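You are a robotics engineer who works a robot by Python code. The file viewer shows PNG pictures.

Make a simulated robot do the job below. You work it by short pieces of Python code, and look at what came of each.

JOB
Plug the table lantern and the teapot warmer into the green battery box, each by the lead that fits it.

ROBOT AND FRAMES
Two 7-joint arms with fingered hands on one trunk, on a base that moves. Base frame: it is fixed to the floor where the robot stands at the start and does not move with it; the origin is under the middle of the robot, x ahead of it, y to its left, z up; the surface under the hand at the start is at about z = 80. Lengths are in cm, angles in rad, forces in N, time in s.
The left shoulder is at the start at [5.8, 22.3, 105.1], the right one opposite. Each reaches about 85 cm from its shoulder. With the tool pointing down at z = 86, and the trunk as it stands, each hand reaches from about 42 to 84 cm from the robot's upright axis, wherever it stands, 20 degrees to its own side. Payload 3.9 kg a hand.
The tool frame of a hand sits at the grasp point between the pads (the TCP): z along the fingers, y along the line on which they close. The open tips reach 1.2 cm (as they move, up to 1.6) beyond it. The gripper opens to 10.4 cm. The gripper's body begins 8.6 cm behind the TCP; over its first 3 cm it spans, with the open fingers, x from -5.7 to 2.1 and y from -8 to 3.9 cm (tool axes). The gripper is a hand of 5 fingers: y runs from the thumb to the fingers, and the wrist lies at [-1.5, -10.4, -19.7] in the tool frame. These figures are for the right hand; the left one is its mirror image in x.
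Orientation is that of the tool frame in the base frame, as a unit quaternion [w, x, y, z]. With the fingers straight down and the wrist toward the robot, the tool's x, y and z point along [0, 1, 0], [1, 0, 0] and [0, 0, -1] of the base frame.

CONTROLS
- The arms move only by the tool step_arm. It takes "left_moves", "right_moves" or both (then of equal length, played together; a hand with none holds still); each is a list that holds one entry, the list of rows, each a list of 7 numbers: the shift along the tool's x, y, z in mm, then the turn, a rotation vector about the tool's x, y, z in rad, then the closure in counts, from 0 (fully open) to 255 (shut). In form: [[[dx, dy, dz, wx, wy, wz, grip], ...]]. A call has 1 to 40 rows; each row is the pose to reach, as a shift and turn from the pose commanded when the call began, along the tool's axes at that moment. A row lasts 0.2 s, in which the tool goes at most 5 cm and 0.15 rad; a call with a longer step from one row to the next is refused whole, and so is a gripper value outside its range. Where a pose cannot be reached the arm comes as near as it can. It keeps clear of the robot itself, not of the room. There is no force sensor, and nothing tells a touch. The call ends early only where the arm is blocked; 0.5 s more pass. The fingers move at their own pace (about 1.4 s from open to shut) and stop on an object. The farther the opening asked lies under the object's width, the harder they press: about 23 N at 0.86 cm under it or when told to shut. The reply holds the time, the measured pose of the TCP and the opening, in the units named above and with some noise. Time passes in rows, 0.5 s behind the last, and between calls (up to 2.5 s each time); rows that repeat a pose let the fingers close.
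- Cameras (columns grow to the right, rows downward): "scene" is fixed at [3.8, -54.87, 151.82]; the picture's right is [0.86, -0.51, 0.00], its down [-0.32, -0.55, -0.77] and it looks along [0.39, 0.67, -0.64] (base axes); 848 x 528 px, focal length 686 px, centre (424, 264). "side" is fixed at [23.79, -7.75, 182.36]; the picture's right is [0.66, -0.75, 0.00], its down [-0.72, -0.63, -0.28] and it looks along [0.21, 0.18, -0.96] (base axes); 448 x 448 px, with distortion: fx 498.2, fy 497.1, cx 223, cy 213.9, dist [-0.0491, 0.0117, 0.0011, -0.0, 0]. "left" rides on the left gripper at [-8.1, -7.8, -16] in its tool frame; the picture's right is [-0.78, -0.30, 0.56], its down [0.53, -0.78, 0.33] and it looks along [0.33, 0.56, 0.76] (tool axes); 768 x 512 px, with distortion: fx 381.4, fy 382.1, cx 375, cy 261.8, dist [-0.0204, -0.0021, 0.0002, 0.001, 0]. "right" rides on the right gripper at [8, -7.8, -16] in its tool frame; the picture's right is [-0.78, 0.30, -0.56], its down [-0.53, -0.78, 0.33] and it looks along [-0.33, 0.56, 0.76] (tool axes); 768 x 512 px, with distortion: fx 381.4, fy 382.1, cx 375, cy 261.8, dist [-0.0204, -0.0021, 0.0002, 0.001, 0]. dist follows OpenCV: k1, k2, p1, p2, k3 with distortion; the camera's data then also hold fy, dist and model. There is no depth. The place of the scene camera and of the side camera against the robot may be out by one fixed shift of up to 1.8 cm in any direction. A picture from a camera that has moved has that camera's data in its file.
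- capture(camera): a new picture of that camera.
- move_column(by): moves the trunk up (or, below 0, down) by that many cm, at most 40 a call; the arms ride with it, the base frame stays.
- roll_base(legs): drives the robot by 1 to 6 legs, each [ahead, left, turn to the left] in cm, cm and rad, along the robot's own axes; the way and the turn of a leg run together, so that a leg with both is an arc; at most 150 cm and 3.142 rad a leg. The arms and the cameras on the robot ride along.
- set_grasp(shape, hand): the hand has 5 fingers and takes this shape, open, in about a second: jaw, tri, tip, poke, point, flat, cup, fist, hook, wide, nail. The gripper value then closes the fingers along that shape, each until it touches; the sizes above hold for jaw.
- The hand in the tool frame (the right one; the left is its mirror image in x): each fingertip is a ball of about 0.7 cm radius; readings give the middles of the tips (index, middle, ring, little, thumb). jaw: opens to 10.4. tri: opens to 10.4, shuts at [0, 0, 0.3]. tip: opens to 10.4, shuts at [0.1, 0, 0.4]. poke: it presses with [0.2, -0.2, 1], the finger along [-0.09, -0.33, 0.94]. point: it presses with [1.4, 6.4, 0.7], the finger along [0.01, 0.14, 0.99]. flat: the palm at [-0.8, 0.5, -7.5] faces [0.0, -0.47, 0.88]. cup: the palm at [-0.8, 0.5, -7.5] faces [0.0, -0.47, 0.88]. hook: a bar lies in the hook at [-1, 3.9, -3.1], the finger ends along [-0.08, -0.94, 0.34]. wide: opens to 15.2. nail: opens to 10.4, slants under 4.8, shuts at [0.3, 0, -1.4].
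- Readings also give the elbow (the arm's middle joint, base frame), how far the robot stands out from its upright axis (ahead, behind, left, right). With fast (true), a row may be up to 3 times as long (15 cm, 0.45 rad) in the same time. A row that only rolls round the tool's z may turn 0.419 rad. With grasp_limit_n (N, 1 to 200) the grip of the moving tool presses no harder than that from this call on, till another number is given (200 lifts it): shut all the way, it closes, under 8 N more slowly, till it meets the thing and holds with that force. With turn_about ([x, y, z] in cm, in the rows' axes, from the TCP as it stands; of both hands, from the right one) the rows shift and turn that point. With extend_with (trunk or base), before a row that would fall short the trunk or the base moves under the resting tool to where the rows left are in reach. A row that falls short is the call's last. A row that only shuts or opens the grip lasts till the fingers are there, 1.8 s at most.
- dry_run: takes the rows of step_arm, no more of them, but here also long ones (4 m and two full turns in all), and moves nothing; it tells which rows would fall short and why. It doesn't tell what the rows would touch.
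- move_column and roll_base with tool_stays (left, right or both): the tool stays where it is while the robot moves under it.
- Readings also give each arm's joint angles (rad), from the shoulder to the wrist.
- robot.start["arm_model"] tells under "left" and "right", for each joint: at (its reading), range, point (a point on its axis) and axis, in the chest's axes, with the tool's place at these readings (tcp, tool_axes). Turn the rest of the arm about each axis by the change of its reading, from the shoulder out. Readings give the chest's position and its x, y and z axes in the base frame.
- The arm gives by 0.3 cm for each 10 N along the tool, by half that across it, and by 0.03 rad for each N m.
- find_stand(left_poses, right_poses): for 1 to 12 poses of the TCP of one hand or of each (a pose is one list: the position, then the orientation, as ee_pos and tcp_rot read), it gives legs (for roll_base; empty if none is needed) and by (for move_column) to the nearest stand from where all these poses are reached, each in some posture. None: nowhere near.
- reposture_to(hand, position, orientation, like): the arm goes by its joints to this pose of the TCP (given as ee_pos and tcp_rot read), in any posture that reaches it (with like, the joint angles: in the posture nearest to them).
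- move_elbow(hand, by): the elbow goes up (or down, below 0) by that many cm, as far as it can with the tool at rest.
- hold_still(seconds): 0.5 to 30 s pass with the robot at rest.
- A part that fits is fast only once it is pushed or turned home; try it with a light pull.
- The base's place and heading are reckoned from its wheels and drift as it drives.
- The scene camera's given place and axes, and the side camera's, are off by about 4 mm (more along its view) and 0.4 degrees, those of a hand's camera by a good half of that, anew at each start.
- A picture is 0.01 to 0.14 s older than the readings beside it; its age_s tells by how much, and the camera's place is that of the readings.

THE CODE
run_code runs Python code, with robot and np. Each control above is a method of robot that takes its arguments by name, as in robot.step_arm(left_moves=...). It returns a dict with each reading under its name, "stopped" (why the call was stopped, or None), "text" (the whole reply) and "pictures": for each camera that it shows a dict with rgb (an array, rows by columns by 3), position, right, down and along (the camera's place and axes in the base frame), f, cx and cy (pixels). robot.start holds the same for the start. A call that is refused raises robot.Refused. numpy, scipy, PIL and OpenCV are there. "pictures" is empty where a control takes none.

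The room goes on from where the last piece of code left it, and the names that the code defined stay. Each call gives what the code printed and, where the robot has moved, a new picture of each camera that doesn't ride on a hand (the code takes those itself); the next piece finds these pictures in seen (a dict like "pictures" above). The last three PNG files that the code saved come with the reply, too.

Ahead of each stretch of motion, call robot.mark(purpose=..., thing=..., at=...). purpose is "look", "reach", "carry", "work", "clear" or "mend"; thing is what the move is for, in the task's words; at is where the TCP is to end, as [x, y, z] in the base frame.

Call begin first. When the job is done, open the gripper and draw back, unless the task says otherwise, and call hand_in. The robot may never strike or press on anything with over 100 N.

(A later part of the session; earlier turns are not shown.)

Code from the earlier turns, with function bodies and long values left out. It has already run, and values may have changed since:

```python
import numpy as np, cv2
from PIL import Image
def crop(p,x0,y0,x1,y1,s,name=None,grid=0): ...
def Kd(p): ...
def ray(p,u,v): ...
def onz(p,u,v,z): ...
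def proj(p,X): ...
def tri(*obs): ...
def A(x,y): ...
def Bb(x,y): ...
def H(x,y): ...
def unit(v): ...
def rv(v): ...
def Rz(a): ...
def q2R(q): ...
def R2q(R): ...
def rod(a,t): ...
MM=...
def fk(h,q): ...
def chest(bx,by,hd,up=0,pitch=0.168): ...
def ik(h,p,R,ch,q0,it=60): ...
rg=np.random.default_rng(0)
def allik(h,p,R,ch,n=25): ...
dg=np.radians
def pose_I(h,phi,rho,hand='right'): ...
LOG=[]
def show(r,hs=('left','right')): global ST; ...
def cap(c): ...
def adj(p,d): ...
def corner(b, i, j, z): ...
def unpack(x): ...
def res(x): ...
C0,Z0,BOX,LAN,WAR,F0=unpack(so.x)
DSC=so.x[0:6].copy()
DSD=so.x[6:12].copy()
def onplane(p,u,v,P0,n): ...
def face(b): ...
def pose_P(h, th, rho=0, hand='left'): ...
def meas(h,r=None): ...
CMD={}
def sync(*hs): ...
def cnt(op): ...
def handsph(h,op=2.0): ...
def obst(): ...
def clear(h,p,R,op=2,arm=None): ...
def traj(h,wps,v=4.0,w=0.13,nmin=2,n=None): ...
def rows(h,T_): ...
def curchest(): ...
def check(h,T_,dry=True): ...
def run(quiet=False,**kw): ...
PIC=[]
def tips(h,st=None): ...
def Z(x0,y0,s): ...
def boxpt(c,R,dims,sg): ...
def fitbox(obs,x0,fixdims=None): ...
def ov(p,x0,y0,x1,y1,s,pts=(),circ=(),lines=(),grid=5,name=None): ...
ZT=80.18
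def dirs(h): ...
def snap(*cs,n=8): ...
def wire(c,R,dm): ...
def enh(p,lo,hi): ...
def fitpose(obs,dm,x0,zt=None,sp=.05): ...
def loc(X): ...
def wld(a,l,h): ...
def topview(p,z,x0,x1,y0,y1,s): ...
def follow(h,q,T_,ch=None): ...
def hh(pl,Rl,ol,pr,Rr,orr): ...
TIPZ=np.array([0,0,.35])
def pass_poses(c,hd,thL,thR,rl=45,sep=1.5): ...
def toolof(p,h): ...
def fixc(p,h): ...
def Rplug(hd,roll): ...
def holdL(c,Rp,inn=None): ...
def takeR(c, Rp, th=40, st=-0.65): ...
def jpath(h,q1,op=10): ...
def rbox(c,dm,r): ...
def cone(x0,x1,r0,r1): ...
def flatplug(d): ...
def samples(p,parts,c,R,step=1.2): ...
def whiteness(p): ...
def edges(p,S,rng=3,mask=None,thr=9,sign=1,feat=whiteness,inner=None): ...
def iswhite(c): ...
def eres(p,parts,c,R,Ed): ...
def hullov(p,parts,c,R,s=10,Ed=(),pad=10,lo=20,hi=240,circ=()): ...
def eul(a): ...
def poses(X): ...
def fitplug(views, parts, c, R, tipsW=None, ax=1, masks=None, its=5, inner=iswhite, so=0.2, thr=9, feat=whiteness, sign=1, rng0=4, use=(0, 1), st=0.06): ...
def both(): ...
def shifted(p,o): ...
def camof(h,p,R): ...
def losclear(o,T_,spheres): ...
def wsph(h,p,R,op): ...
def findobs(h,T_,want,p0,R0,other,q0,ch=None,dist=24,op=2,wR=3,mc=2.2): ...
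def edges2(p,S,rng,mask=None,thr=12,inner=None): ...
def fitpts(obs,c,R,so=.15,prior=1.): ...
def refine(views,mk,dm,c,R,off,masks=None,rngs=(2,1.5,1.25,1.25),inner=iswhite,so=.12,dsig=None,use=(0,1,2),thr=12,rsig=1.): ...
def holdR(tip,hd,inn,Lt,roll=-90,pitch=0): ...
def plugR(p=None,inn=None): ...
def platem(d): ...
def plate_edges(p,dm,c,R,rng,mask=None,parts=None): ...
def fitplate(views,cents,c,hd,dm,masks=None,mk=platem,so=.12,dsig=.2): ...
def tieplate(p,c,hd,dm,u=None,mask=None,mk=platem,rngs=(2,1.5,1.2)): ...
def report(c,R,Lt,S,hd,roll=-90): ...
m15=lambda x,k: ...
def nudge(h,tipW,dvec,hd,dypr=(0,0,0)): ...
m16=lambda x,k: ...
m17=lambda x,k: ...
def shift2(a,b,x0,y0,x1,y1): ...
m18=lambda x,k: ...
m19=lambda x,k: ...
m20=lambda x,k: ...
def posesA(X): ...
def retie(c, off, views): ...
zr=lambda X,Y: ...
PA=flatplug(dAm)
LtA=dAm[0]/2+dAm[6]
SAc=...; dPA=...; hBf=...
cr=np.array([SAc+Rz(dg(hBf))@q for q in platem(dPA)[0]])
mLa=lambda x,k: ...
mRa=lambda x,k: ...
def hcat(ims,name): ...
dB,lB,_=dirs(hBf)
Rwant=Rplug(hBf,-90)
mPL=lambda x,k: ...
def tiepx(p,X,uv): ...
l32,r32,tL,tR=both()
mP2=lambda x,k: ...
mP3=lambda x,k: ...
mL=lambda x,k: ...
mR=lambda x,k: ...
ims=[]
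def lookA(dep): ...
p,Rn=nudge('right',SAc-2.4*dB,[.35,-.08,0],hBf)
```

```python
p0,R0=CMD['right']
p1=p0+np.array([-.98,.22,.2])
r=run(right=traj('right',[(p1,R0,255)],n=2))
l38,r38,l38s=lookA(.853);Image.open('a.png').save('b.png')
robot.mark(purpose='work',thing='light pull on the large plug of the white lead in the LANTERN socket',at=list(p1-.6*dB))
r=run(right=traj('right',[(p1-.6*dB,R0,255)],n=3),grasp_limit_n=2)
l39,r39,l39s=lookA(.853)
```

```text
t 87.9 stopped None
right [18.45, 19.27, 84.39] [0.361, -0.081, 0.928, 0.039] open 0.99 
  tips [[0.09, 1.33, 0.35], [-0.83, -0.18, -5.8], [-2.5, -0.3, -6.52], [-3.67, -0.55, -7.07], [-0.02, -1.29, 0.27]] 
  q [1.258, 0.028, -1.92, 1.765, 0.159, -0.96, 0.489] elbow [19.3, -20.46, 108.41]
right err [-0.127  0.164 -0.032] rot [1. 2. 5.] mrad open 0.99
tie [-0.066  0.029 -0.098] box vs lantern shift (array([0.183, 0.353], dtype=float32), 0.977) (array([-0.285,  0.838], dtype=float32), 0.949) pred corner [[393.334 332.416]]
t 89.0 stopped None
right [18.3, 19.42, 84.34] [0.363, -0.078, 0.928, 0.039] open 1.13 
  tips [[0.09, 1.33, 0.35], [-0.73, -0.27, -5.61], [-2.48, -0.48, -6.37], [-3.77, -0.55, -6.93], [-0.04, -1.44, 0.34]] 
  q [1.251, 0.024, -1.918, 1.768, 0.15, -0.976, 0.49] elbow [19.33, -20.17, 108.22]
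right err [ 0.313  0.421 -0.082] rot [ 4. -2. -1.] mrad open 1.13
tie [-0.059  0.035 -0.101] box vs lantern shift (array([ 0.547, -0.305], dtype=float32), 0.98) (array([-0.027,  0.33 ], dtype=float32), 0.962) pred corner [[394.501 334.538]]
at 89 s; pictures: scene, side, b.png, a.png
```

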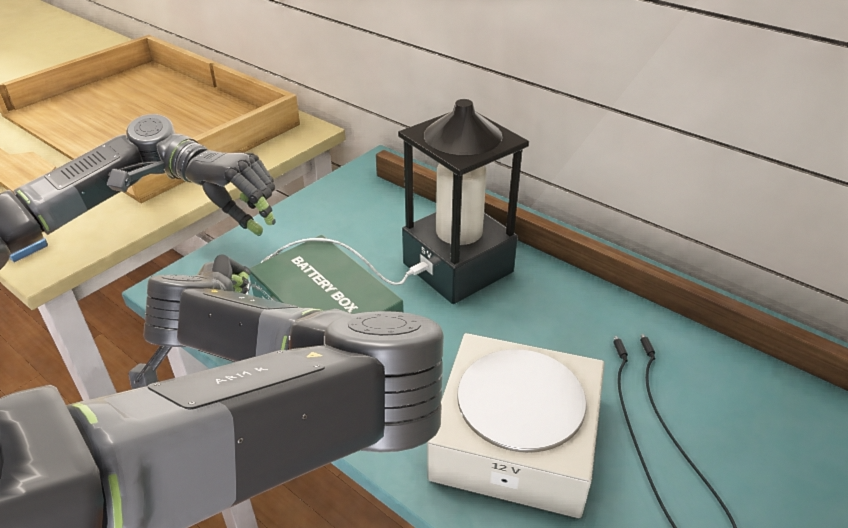

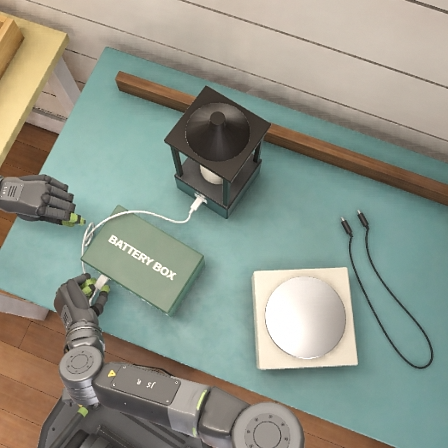

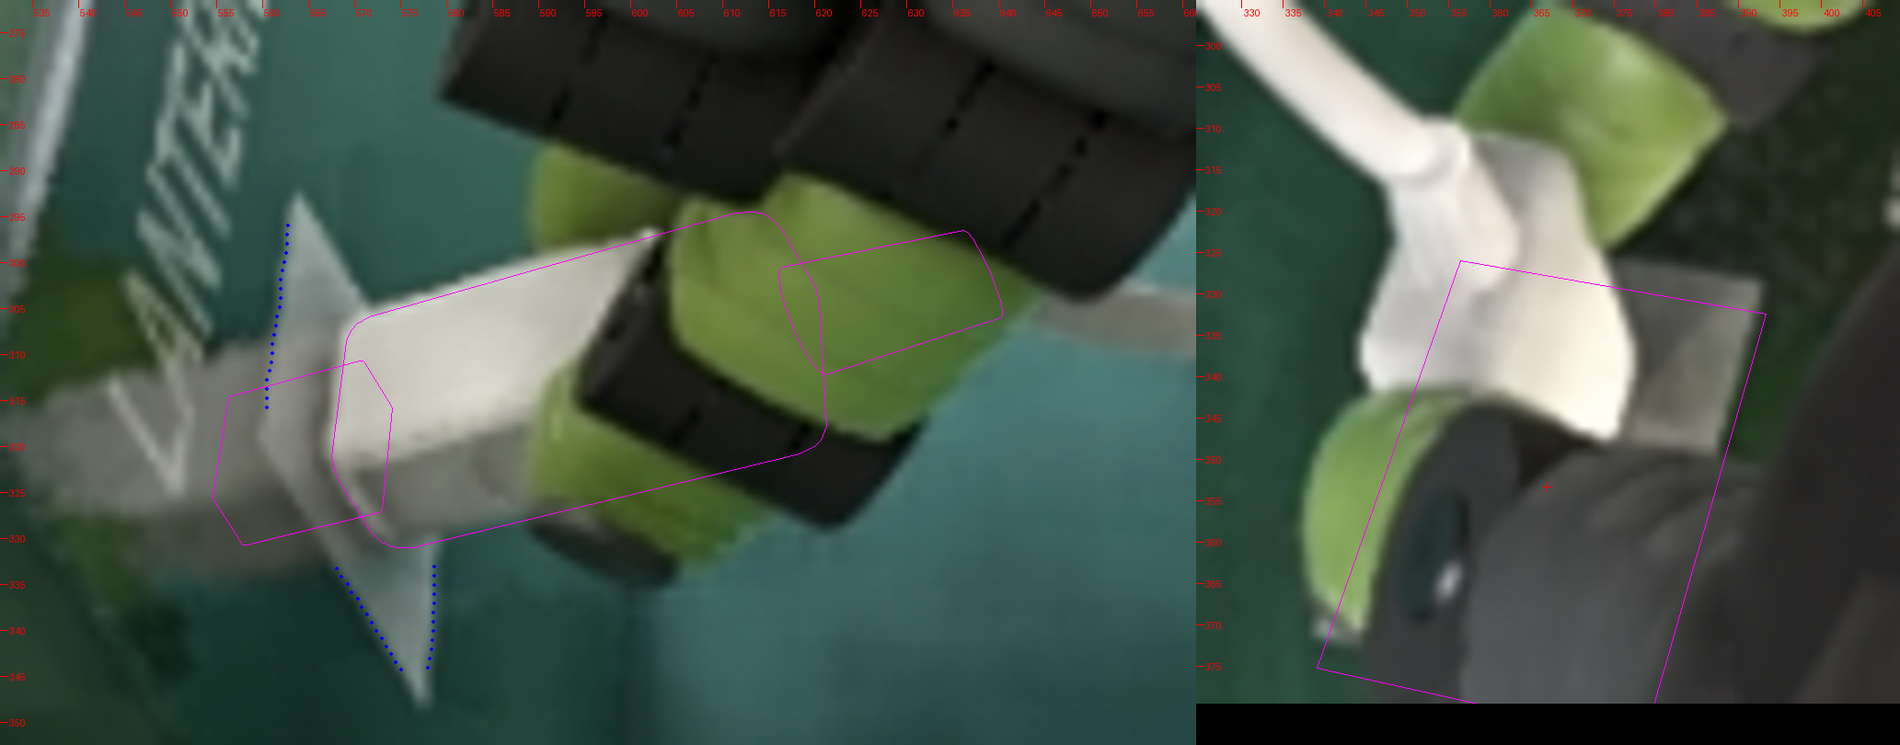

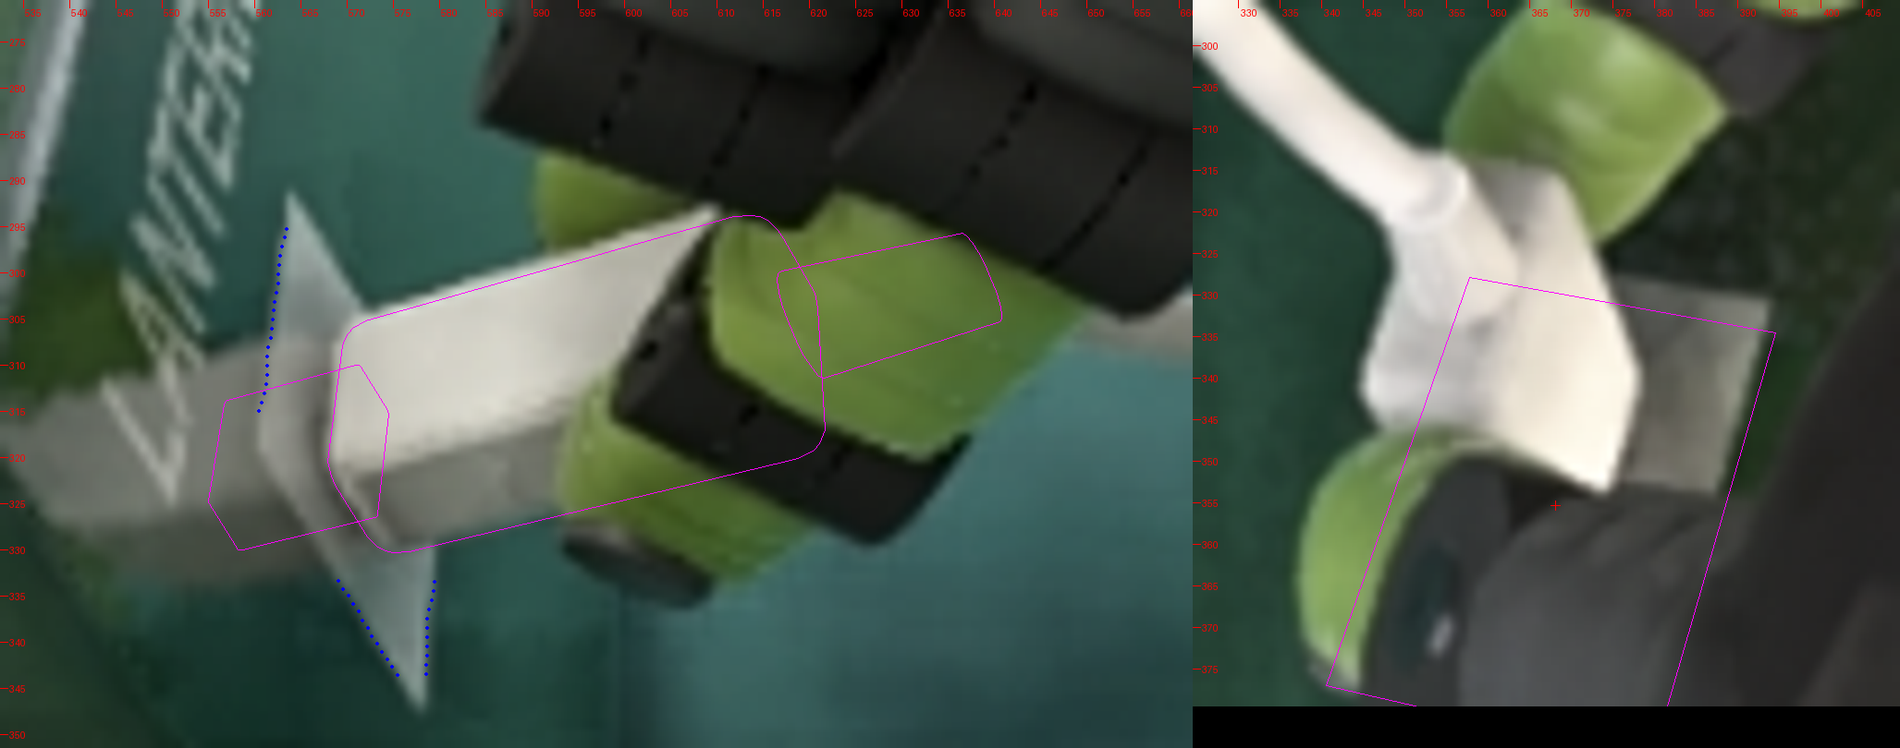

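```python
sc40,sd40=snap('scene','side')
print(ST['text'])
hcat([crop(sc40,590,320,690,420,9,grid=10),crop(sd40,325,195,385,255,15,grid=10)],'a.png')
crop(sd40,0,100,448,448,4,'b.png',grid=20)
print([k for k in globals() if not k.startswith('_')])
```

```text
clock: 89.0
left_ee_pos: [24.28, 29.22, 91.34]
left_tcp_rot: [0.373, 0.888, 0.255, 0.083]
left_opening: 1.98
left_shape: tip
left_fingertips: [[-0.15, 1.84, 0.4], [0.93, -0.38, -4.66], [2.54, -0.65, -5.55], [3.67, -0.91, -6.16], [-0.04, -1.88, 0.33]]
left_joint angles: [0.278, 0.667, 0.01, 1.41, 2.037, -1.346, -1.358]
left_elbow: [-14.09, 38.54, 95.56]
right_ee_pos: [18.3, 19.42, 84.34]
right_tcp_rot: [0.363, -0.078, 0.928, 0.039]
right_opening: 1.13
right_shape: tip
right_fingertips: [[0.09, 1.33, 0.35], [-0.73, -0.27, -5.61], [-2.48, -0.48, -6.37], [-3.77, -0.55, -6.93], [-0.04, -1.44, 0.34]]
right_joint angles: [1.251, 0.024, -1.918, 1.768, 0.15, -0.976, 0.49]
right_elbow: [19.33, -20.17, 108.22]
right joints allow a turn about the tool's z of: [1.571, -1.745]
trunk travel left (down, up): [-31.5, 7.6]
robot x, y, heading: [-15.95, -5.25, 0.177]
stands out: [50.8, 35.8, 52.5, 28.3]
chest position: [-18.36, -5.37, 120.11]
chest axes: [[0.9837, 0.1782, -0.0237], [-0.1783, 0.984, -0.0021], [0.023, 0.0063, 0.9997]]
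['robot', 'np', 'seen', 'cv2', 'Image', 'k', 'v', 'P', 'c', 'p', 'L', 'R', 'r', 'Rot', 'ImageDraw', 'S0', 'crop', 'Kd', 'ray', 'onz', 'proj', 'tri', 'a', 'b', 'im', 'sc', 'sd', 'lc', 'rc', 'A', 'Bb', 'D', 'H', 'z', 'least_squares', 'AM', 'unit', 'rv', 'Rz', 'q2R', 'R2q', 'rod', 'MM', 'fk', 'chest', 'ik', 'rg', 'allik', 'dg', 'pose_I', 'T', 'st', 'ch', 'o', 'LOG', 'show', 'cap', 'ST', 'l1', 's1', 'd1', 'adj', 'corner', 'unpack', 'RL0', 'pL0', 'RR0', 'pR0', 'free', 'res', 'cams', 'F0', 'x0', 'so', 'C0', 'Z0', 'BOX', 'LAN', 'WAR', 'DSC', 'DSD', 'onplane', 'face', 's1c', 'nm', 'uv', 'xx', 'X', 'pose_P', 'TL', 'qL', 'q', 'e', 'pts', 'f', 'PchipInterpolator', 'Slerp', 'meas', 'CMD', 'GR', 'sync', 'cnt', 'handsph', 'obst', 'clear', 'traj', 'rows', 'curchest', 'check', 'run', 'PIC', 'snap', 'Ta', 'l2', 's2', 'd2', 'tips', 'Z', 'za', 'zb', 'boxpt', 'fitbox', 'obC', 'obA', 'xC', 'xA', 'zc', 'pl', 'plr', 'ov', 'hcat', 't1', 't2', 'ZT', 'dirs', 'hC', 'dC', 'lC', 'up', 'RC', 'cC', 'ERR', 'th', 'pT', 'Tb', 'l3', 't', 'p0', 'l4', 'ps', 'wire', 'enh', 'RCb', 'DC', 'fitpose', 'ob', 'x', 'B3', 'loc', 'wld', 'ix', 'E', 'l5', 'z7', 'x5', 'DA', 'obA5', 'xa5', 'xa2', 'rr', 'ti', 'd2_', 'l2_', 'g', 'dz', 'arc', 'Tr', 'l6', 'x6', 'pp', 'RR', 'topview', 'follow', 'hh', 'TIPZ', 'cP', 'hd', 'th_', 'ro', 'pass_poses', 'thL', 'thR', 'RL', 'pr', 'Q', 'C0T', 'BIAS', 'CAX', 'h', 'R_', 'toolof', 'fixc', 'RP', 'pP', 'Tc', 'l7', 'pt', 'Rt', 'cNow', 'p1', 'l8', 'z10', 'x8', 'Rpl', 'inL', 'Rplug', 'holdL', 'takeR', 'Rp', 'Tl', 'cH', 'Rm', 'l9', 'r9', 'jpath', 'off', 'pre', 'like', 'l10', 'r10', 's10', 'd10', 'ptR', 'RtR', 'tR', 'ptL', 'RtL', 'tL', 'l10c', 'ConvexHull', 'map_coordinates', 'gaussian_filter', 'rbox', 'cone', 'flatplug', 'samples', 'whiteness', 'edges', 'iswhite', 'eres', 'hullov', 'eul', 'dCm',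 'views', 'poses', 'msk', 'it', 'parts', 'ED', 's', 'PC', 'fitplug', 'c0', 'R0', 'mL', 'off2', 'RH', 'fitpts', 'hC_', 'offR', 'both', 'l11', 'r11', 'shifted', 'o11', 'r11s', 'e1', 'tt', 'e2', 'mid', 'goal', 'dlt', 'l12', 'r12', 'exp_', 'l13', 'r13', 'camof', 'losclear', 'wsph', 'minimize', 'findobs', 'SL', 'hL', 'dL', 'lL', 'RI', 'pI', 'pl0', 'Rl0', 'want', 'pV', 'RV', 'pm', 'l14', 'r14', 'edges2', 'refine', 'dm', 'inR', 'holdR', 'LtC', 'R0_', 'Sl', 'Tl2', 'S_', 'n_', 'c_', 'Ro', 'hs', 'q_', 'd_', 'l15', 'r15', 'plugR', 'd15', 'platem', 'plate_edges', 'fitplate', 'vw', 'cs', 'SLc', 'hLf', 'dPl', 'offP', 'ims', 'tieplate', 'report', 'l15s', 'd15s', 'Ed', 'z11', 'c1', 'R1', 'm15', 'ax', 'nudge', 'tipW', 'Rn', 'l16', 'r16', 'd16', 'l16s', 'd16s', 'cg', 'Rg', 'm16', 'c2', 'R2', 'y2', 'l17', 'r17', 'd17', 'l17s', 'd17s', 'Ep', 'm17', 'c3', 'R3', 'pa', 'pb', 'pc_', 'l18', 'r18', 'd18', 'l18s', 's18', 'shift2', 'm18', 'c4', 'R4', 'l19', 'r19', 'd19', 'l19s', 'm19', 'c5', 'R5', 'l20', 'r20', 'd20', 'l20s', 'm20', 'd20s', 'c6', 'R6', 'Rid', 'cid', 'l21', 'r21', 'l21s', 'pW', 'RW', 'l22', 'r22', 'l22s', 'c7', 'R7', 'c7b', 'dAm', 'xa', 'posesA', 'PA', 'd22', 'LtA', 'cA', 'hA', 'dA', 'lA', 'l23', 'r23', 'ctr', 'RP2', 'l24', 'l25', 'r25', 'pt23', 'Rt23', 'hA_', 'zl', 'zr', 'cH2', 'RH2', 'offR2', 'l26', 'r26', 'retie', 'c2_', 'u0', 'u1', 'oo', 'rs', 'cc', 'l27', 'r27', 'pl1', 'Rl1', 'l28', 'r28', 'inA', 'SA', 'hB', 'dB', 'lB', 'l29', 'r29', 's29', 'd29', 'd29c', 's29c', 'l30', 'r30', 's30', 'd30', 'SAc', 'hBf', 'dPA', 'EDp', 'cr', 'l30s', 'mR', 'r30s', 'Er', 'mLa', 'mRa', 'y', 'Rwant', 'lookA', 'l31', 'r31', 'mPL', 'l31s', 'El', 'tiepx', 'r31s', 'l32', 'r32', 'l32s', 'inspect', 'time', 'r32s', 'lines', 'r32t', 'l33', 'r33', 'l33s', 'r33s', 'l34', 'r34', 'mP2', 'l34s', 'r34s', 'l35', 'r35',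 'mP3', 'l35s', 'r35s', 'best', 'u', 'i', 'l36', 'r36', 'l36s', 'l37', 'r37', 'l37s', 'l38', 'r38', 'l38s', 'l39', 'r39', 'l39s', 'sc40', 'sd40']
at 89 s; pictures: a.png, b.png
```

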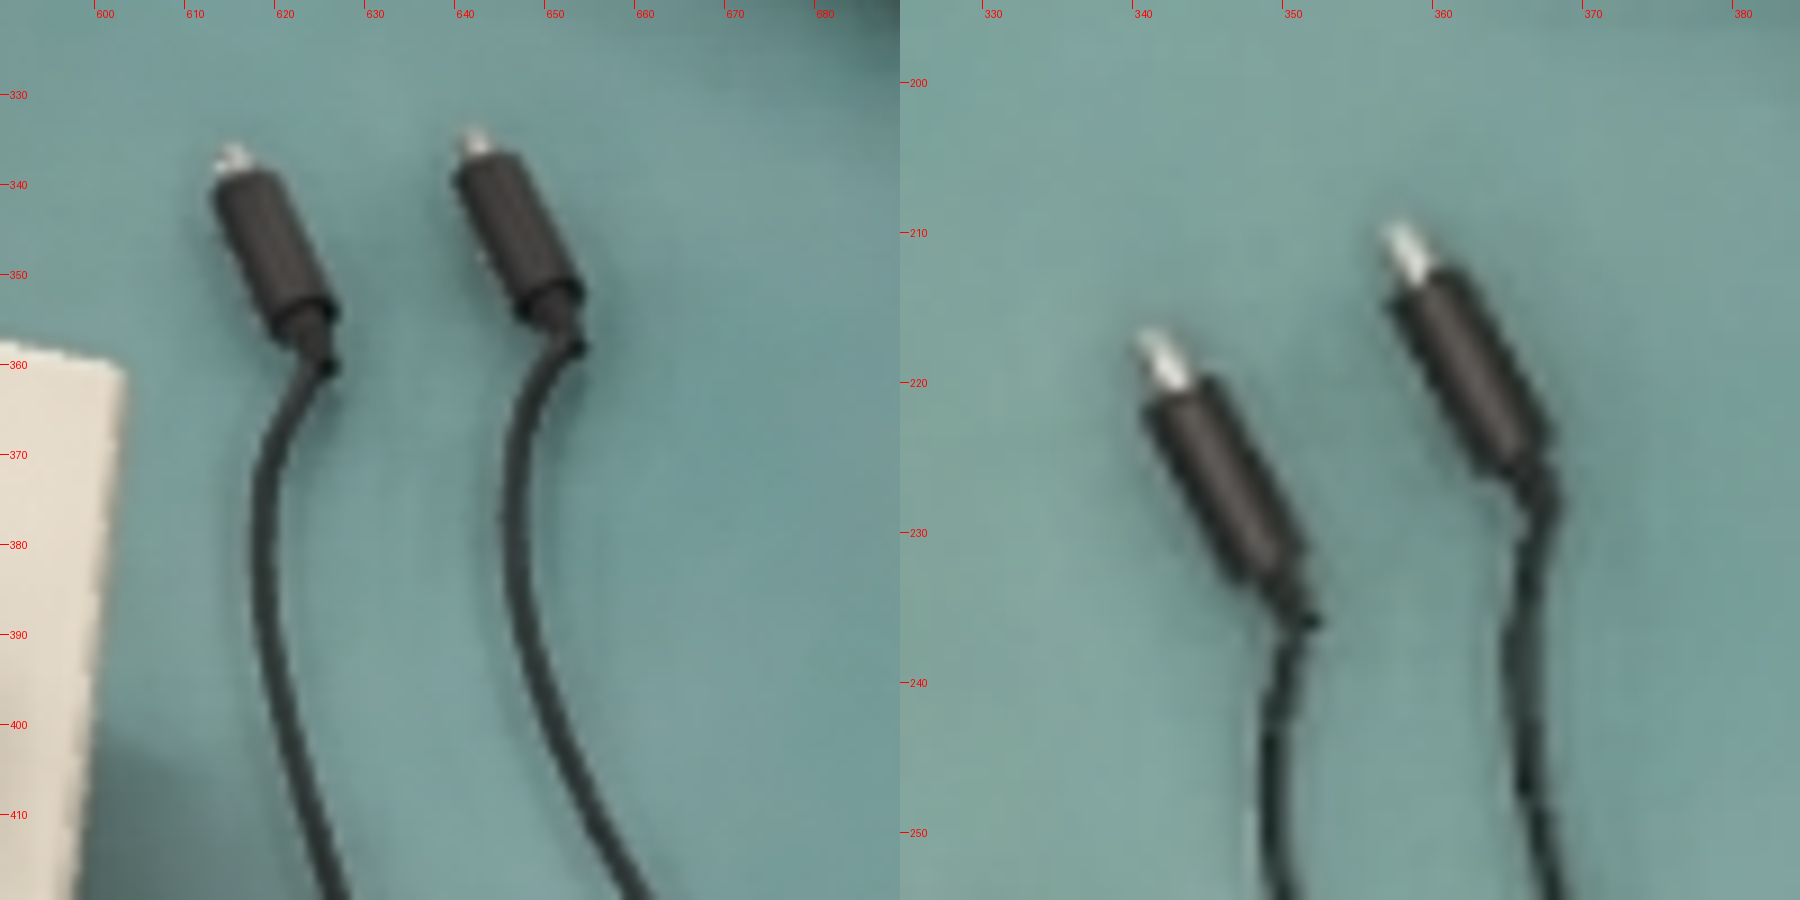

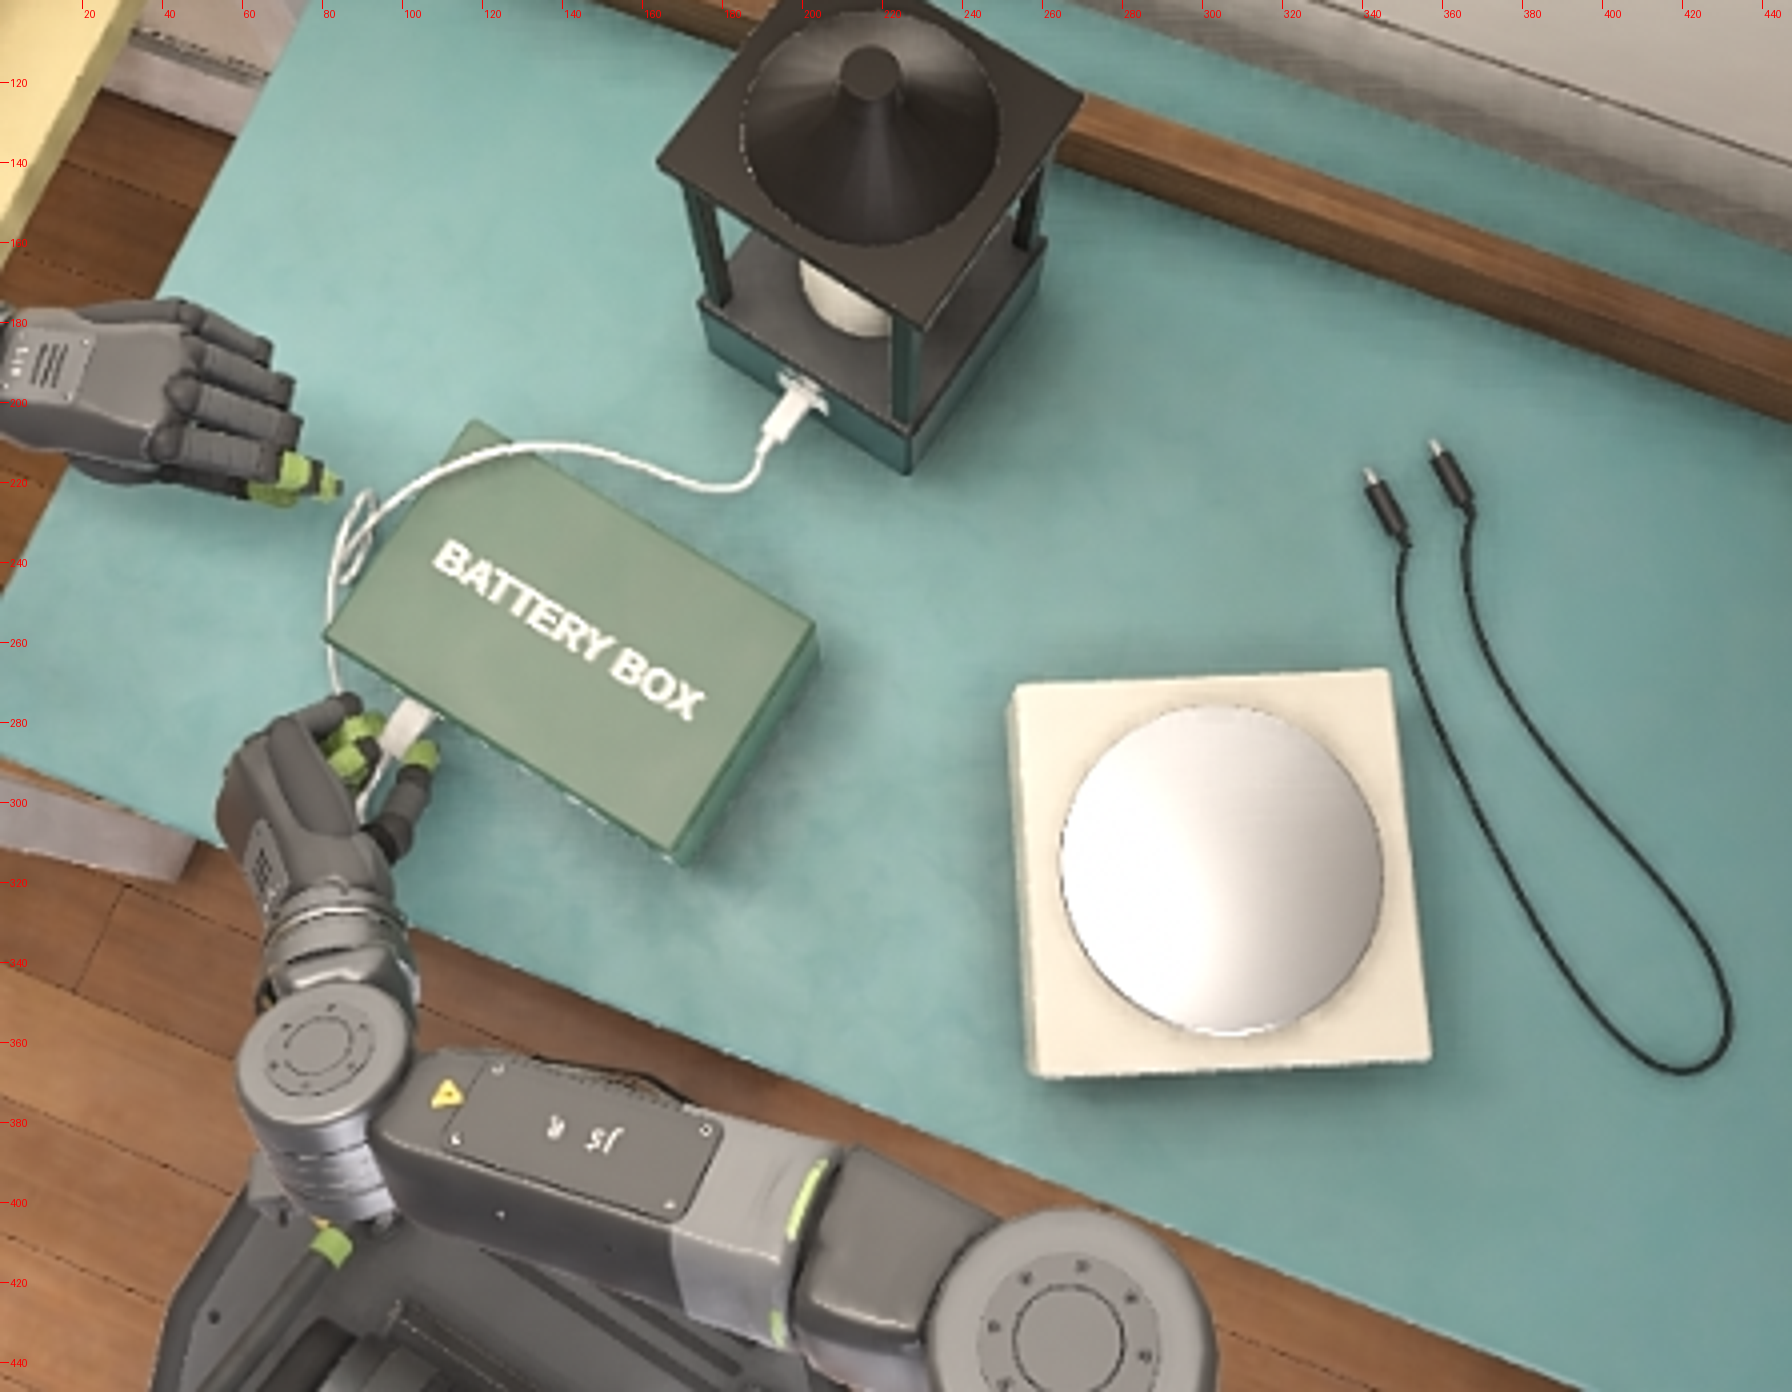

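```python
print(ZT,BOX,LAN,WAR)
s40=adj(sc40,DSC);d40=adj(sd40,DSD)
def barrel(d): # L,r,relief length,r0,r1,tip length,tip r
    return [cone(d[0]/2,-d[0]/2,d[1],d[1]),cone(-d[0]/2,-d[0]/2-d[2],d[3],d[4]),cone(d[0]/2-.05,d[0]/2+d[5],d[6],d[6])]
dKm=np.array([2.8,.56,1.0,.32,.25,.9,.25])
isdark=lambda c:c.max()<110
ims=[];KP=[]
for us,ud in (((620,347),(346,227)),((647,345),(362.3,219.3))):
    c0=(onz(s40,*us,80.76)+onz(d40,*ud,80.76))/2;print(onz(s40,*us,80.76),onz(d40,*ud,80.76))
    c,R,off,ED,dm=refine([s40,d40],barrel,dKm,c0,Rz(dg(64)),np.zeros((2,3)),inner=isdark,so=.15,dsig=[.3,.1,0,0,0,.2,.05],rsig=.05)
    KP.append((c,R,off,dm))
    ims+=[hullov(s40,barrel(dm),c,R,s=12,pad=6,Ed=ED[0],lo=0,hi=200),hullov(d40,barrel(dm),c+off[1],R,s=14,pad=6,Ed=ED[1],lo=0,hi=200)]
hcat(ims,'a.png')
cab=np.array([(1408,548),(1399,590),(1410,660),(1445,745),(1500,860),(1560,965),(1620,1040),(1680,1072),(1715,1058),(1730,1015),(1712,945),(1660,875),(1590,800),(1520,715),(1478,630),(1466,570),(1471,515)])/4+[-.5,99.5]
CAB=np.array([onz(d40,*u,80.4) for u in cab]);print(CAB[:,:2].round(1),np.linalg.norm(np.diff(CAB,axis=0),axis=1).sum())
```

```text
80.18 [21.764 14.776  0.179 19.487 12.577  7.647] [44.989 16.368  0.133 12.408 12.676  7.198] [ 33.261 -20.559   0.764  17.748  17.801   7.3  ]
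[60.989 -9.824 80.76 ] [60.833 -9.966 80.76 ]
fit c [60.878 -9.959 80.727] ypr [64.703  0.626  0.417] off [ 0.028 -0.025  0.023] n [47, 38] med 0.12 sig [0.171 0.13  0.212] [1.99  2.719 0.85 ] dims [2.757 0.577 0.808 0.228]
[ 64.516 -11.459  80.76 ] [ 64.431 -11.539  80.76 ]
fit c [ 64.44  -11.594  80.711] ypr [64.189  0.771  0.654] off [ 0.03  -0.025  0.028] n [46, 39] med 0.13 sig [0.181 0.125 0.21 ] [1.999 2.776 0.921] dims [2.766 0.577 0.795 0.183]
[[ 60.1 -12.1]
 [ 58.  -13.1]
 [ 55.4 -15.7]
 [ 53.1 -19.7]
 [ 50.3 -25.3]
 [ 48.2 -30.6]
 [ 47.2 -35. ]
 [ 47.9 -38.1]
 [ 49.6 -39. ]
 [ 51.8 -38.4]
 [ 53.9 -35.8]
 [ 55.  -31.8]
 [ 55.7 -27. ]
 [ 56.9 -21.7]
 [ 59.  -17.4]
 [ 61.1 -15.1]
 [ 63.7 -13.5]] 63.18914217905487
at 89 s; pictures: a.png
```

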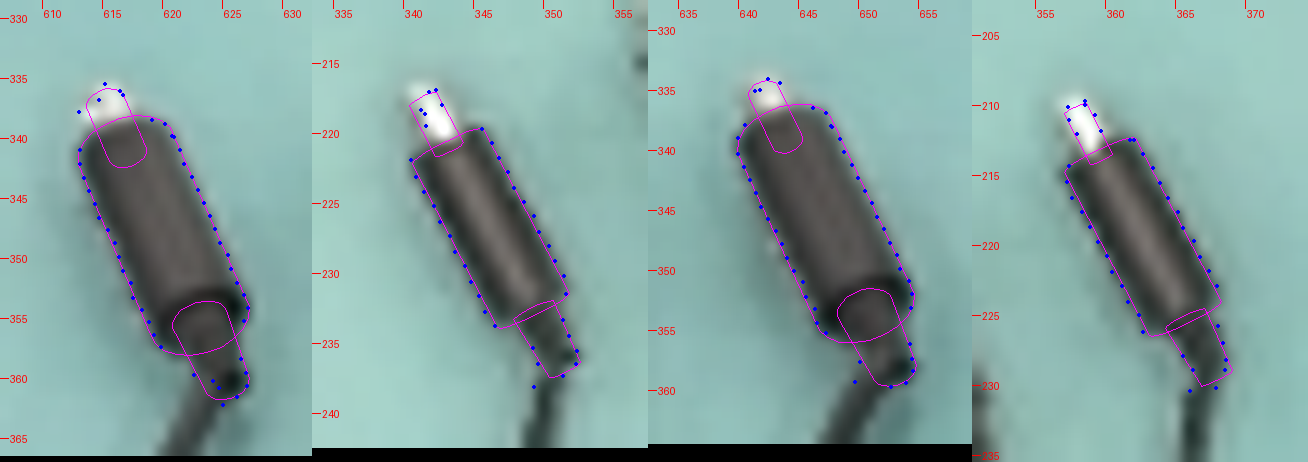

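```python
dKm=np.array([2.76,.575,1.0,.32,.25,.85,.25]);LtK=2.76/2+.85
K1=np.array([60.88,-9.96,80.755]);K2=np.array([64.44,-11.59,80.755]);hK=64.4
SW=np.array([33.2,-20.5,83.9]);hW=43.8;SB=np.array([22.4,9.8,83.92])
def pickI(c,h,phi,st=-.5,dz=.2):
    R=pose_I(h,phi,0);return c+st*dirs(h)[0]+[0,0,dz]-R@TIPZ,R
def insI(S,h,phi,rho,gap=0,st=-.5):
    R=pose_I(h,phi,rho);return S+(st-LtK-gap)*dirs(h)[0]-R@TIPZ,R
for phi in(15,20,25,30,35,40):
    print(phi,[{k:round(v,1) for k,v in clear('right',*pickI(K,hK,phi),2.2).items() if v<4} for K in(K1,K2)])
def chm(bx,by,hd,up):
    f=up/14;d=Rz(hd)@[-4.2*f,0,0];return chest(bx+d[0],by+d[1],hd,14.4*f,.168-.145*f)
print(chm(-15.95,-5.25,.177,14)[0],curchest()[0])
print(MM['right']['rng'].T)
for up in(14,0):
  for bx,by,hd in((-16,-5.3,.177),(-8,-12,.177),(-3,-15,.3)):
    ch=chm(bx,by,hd,up);print('--',up,bx,by,hd)
    for nm,(p,R) in dict(K2=pickI(K2,hK,30),K1=pickI(K1,hK,25),W=insI(SW,hW,30,0),W2=insI(SW,hW,30,30),B=insI(SB,hBf,25,0),B2=insI(SB,hBf,25,30)).items():
        o=allik('right',p,R,ch,12);print(nm,len(o),*[(round(a[0],2),a[1].round(2),a[2][3].round()) for a in o[:2]])
```

```text
15 [{'warmer': np.float64(2.5), 'table': np.float64(0.2)}, {'warmer': np.float64(3.7), 'table': np.float64(0.2)}]
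20 [{'warmer': np.float64(1.9), 'table': np.float64(0.2)}, {'warmer': np.float64(3.0), 'table': np.float64(0.2)}]
25 [{'warmer': np.float64(1.3), 'table': np.float64(0.2)}, {'warmer': np.float64(2.4), 'table': np.float64(0.2)}]
30 [{'warmer': np.float64(0.6), 'table': np.float64(0.2)}, {'warmer': np.float64(1.9), 'table': np.float64(0.2)}]
35 [{'warmer': np.float64(-0.2), 'table': np.float64(0.2)}, {'warmer': np.float64(1.6), 'table': np.float64(0.2)}]
40 [{'warmer': np.float64(-1.0), 'table': np.float64(0.2)}, {'warmer': np.float64(1.1), 'table': np.float64(0.2)}]
[-18.247  -5.356 120.13 ] [-18.36  -5.37 120.11]
[[-1.152 -0.401 -2.566  0.035 -2.862 -2.007 -3.002]
 [ 2.967  2.566  2.566  2.513  2.862  2.007  3.002]]
-- 14 -16 -5.3 0.177
K2 0
K1 11 (np.float64(0.34), array([ 1.12,  0.11, -0.83,  0.38,  0.45, -0.64,  1.14]), array([ 19., -24., 106.])) (np.float64(0.3), array([ 1.07, -0.1 ,  0.39,  0.38, -0.47, -0.64,  0.76]), array([ 18., -19., 105.]))
W 7 (np.float64(0.35), array([-0.05,  0.11, -0.05,  2.17, -0.25, -1.36,  1.22]), array([-10., -30.,  87.])) (np.float64(0.35), array([ 0.97,  1.03, -1.59,  2.17,  0.17, -1.42,  2.55]), array([  9., -51., 109.]))
W2 8 (np.float64(0.5), array([ 0.56,  1.1 , -0.89,  2.01, -2.34,  1.13, -1.01]), array([  4., -53., 107.])) (np.float64(0.5), array([ 0.75,  1.15, -1.13,  2.01,  0.83, -1.06,  2.21]), array([  5., -54., 109.]))
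B 2 (np.float64(0.04), array([ 1.33, -0.33, -1.94,  1.34,  1.13, -1.96, -2.83]), array([ 16., -10., 112.])) (np.float64(0.04), array([ 1.33, -0.32, -1.94,  1.34,  1.12, -1.97, -2.84]), array([ 16., -10., 111.]))
B2 7 (np.float64(0.01), array([ 0.28, -0.26, -0.84,  1.76,  2.76,  1.99, -0.64]), array([ -3., -16.,  90.])) (np.float64(0.01), array([ 0.14, -0.4 , -0.71,  1.76,  2.53,  1.89, -0.84]), array([ -8., -12.,  91.]))
-- 14 -8 -12 0.177
K2 10 (np.float64(0.65), array([ 1.02,  0.25, -1.1 ,  0.83,  0.4 , -0.76,  1.58]), array([ 26., -35., 103.])) (np.float64(0.64), array([ 1.01,  0.24, -1.05,  0.83,  0.38, -0.77,  1.55]), array([ 25., -35., 103.]))
K1 6 (np.float64(0.71), array([ 1.14,  0.3 , -1.43,  1.  ,  0.5 , -0.9 ,  1.81]), array([ 27., -36., 106.])) (np.float64(0.58), array([ 0.87,  0.17, -0.8 ,  1.  ,  0.15, -1.  ,  1.44]), array([ 23., -33., 100.]))
W 10 (np.float64(0.19), array([-0.15,  0.24, -0.44,  2.32,  2.67,  1.52, -1.57]), array([ -5., -41.,  88.])) (np.float64(0.19), array([-0.25, -0.02, -0.28,  2.32, -0.55, -1.38,  1.31]), array([-10., -33.,  88.]))
W2 4 (np.float64(0.24), array([ 0.77,  1.06, -1.29,  2.27, -2.55,  1.25, -0.6 ]), array([ 14., -59., 107.])) (np.float64(0.16), array([ 0.1 ,  0.67, -0.43,  2.27, -2.7 ,  1.56, -1.14]), array([  5., -52.,  94.]))
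B 0
B2 1 (np.float64(0.12), array([ 1.34, -0.28, -1.9 ,  1.64, -2.08,  1.63,  0.68]), array([ 25., -18., 112.]))
-- 14 -3 -15 0.3
K2 7 (np.float64(0.79), array([ 0.76,  0.39, -0.82,  1.26,  0.16, -1.02,  1.65]), array([ 29., -40.,  98.])) (np.float64(0.71), array([ 0.69,  0.31, -0.65,  1.26,  0.08, -1.04,  1.52]), array([ 27., -38.,  96.]))
K1 8 (np.float64(0.84), array([ 0.89,  0.44, -1.12,  1.36,  0.24, -1.16,  1.84]), array([ 31., -41., 101.])) (np.float64(0.73), array([ 0.71,  0.32, -0.78,  1.36,  0.08, -1.2 ,  1.6 ]), array([ 28., -38.,  97.]))
W 6 (np.float64(0.08), array([-0.07,  0.52, -0.82,  2.43,  2.6 ,  1.82, -1.11]), array([  8., -50.,  91.])) (np.float64(0.08), array([-0.55, -0.3 , -0.27,  2.43, -0.77, -1.16,  1.24]), array([-12., -30.,  93.]))
W2 6 (np.float64(0.05), array([ 0.5 ,  1.08, -1.17,  2.46, -2.75,  1.42, -0.42]), array([ 22., -60., 105.])) (np.float64(0.05), array([ 0.35,  1.04, -1.  ,  2.46,  0.38, -1.45,  2.64]), array([ 20., -60., 103.]))
B 0
B2 1 (np.float64(0.0), array([ 1.47, -0.4 , -2.  ,  1.61, -1.89,  1.53,  0.9 ]), array([ 29., -13., 116.]))
-- 0 -16 -5.3 0.177
K2 8 (np.float64(0.85), array([ 1.38,  0.45, -1.06,  0.98,  0.7 , -0.96,  1.34]), array([ 24., -33.,  96.])) (np.float64(0.66), array([ 1.19,  0.26, -0.48,  0.98,  0.34, -1.1 ,  1.06]), array([ 23., -29.,  90.]))
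K1 7 (np.float64(0.9), array([ 1.47,  0.5 , -1.28,  1.15,  0.74, -1.07,  1.52]), array([ 24., -35.,  98.])) (np.float64(0.68), array([ 1.16,  0.28, -0.56,  1.15,  0.3 , -1.26,  1.15]), array([ 22., -29.,  89.]))
W 0
W2 5 (np.float64(0.21), array([ 0.68,  1.16, -0.41,  2.31, -2.05,  1.56, -1.02]), array([  7., -54.,  94.])) (np.float64(0.21), array([ 1.49,  1.37, -1.36,  2.31,  1.19, -1.26,  2.26]), array([  7., -56., 103.]))
B 3 (np.float64(0.01), array([ 1.94, -0.34, -1.83,  1.62, -1.52,  1.99,  0.47]), array([ 20.,  -8., 111.])) (np.float64(0.0), array([ 1.94, -0.34, -1.82,  1.62, -1.53,  2.  ,  0.47]), array([ 21.,  -8., 111.]))
B2 4 (np.float64(0.35), array([ 1.91, -0.02, -1.72,  1.99, -1.72,  1.66,  0.67]), array([ 25., -18., 110.])) (np.float64(0.3), array([ 1.86, -0.01, -1.69,  1.99, -1.75,  1.71,  0.66]), array([ 25., -18., 109.]))
-- 0 -8 -12 0.177
K2 6 (np.float64(0.29), array([ 0.93, -0.11, -0.06,  1.38, -0.15, -1.34,  0.88]), array([ 24., -25.,  83.])) (np.float64(0.23), array([ 1.28,  0.46, -1.05,  1.38, -2.63,  1.2 , -1.52]), array([ 31., -41.,  93.]))
K1 2 (np.float64(0.63), array([ 1.26,  0.42, -1.04,  1.47,  0.47, -1.38,  1.63]), array([ 31., -40.,  92.])) (np.float64(0.01), array([ 0.89, -0.39,  0.16,  1.47, -0.47, -1.38,  0.64]), array([ 21., -17.,  84.]))
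W 0
W2 0
B 0
B2 2 (np.float64(0.08), array([ 1.7 , -0.32, -1.58,  1.83,  1.33, -1.91, -2.36]), array([ 29., -15., 104.])) (np.float64(0.01), array([ 1.61, -0.32, -1.53,  1.83,  1.26, -2.  , -2.38]), array([ 29., -15., 101.]))
-- 0 -3 -15 0.3
K2 7 (np.float64(0.72), array([ 1.39,  0.7 , -1.32,  1.69,  0.57, -1.29,  1.97]), array([ 39., -46.,  96.])) (np.float64(0.59), array([ 1.08,  0.57, -0.87,  1.69,  0.38, -1.42,  1.7 ]), array([ 36., -43.,  89.]))
K1 8 (np.float64(0.42), array([ 1.11,  0.52, -0.92,  1.76,  0.37, -1.59,  1.72]), array([ 37., -42.,  89.])) (np.float64(0.16), array([ 1.2 ,  0.57, -1.05,  1.76, -2.7 ,  1.55, -1.33]), array([ 38., -43.,  91.]))
W 0
W2 0
B 0
B2 5 (np.float64(0.01), array([ 1.66, -0.39, -1.57,  1.8 ,  1.36, -1.97, -2.19]), array([ 33., -12., 103.])) (np.float64(0.01), array([ 1.66, -0.39, -1.56,  1.8 ,  1.35, -1.98, -2.19]), array([ 33., -12., 103.]))
at 89 s; pictures: none, as the robot has not moved
```

```python
def bestik(h,p,R,ch,br=lambda q:q[5]<0 and abs(q[4])<1.9,n=10,seed=None):
    rng=MM[h]['rng'];out=[]
    base=np.array([1,.4,-1.2,1.5,.4,-1,1.6]) if seed is None else np.array(seed)
    for k in range(n):
        q,e,pts=ik(h,np.array(p,float),R,ch,np.clip(base+rg.normal(0,.45,7)*(k>0),rng[:,0],rng[:,1]),40)
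        if e<1e-3 and br(q): out.append((min((q-rng[:,0]).min(),(rng[:,1]-q).min()),q,pts))
    out.sort(key=lambda a:-a[0]);return out[0] if out else None
def line(nm,p,R,ch,op=1.2):
    o=bestik('right',p,R,ch)
    if o is None: print('  ',nm,'-');return
    print('  ',nm,'m %.2f'%o[0],o[1].round(2),o[2][3].round(),{k:round(float(v),1) for k,v in clear('right',p,R,op,o[2]).items() if v<2.5})
for up in(14,9,4):
    ch=chm(-15.95,-5.25,.177,up);print('up',up)
    line('K2',*pickI(K2,hK,33),ch);line('K1',*pickI(K1,hK,24),ch)
    for rho in(0,20,40): line('W%d'%rho,*insI(SW,hW,33,rho,-.85),ch)
    for rho in(30,45,60,75): line('B%d'%rho,*insI(SB,hBf,24,rho,-.85),ch)
```

```text
up 14
   K2 -
   K1 m 0.33 [ 1.12  0.09 -0.8   0.36  0.42 -0.66  1.13] [ 19. -23. 106.] {'warmer': 1.4, 'table': 0.2}
   W0 m 0.36 [ 0.3   0.87 -0.78  2.16 -0.01 -1.42  2.15] [  1. -49.  99.] {'warmer': 1.2}
   W20 m 0.43 [ 0.21  0.84 -0.47  2.09  0.44 -1.34  1.97] [ -0. -49.  98.] {'warmer': 1.2}
   W40 m 0.59 [ 0.53  1.1  -0.83  1.92  1.02 -1.03  2.05] [  3. -53. 107.] {'warmer': 1.2, 'table': 2.3}
   B30 m 0.01 [ 0.18 -0.39 -0.69  1.74 -0.57 -1.91  2.3 ] [ -7. -12.  91.] {'box': 1.5}
   B45 m 0.17 [ 0.23 -0.17 -0.73  1.88 -0.14 -1.84  2.53] [ -4. -19.  89.] {'box': 1.5, 'table': 2.2}
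   B60 m 0.32 [ 0.23  0.01 -0.72  1.96  0.17 -1.62  2.68] [ -3. -24.  88.] {'box': 1.5, 'table': 1.4}
   B75 m 0.36 [ 0.13  0.09 -0.62  1.97  0.38 -1.35  2.64] [ -5. -28.  88.] {'box': 1.5, 'table': 0.4}
up 9
   K2 m 0.51 [ 1.34  0.3  -1.53  0.55  1.07 -0.51  1.34] [ 22. -29. 105.] {'warmer': 1.7, 'table': 0.2}
   K1 m 0.74 [ 1.29  0.34 -1.34  0.8   0.72 -0.82  1.46] [ 22. -30. 104.] {'warmer': 1.4, 'table': 0.2}
   W0 m 0.20 [ 0.35  0.88 -0.67  2.31  0.07 -1.56  2.07] [  3. -49.  94.] {'warmer': 1.2}
   W20 m 0.29 [ 0.61  1.13 -0.84  2.22  0.62 -1.31  2.26] [  5. -53. 102.] {'warmer': 1.2}
   W40 m 0.46 [ 0.63  1.19 -0.78  2.05  1.1  -1.12  2.1 ] [  4. -54. 104.] {'warmer': 1.2, 'table': 2.3}
   B30 -
   B45 m 0.01 [ 0.26 -0.29 -0.69  1.99 -0.27 -2.    2.41] [ -4. -15.  85.] {'box': 1.5, 'table': 2.2}
   B60 m 0.19 [ 0.29 -0.07 -0.69  2.09  0.13 -1.81  2.67] [ -1. -21.  83.] {'box': 1.5, 'table': 1.4}
   B75 m 0.38 [ 0.17 -0.02 -0.56  2.12  0.32 -1.57  2.62] [ -5. -24.  82.] {'box': 1.5, 'table': 0.4}
up 4
   K2 m 0.82 [ 1.52  0.45 -1.66  0.86  1.02 -0.62  1.56] [ 24. -33. 104.] {'warmer': 1.7, 'table': 0.2}
   K1 m 0.85 [ 1.47  0.45 -1.5   1.02  0.82 -0.91  1.57] [ 24. -33. 103.] {'warmer': 1.4, 'table': 0.2}
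   W0 m 0.07 [ 0.72  1.06 -0.91  2.44  0.28 -1.67  2.25] [  8. -52.  96.] {'warmer': 1.2}
   W20 m 0.18 [ 0.88  1.23 -0.93  2.34  0.77 -1.37  2.32] [  7. -54. 101.] {'warmer': 1.2}
   W40 m 0.35 [ 0.86  1.3  -0.86  2.16  1.22 -1.16  2.15] [  6. -56. 103.] {'warmer': 1.2, 'table': 2.3}
   B30 -
   B45 -
   B60 m 0.04 [ 0.55  0.01 -0.81  2.19  0.31 -1.96  2.93] [  7. -22.  80.] {'box': 1.5, 'table': 1.4}
   B75 m 0.13 [ 0.16 -0.27 -0.46  2.24  0.16 -1.82  2.44] [ -6. -16.  78.] {'box': 1.5, 'table': 0.4}
at 89 s; pictures: none, as the robot has not moved
```

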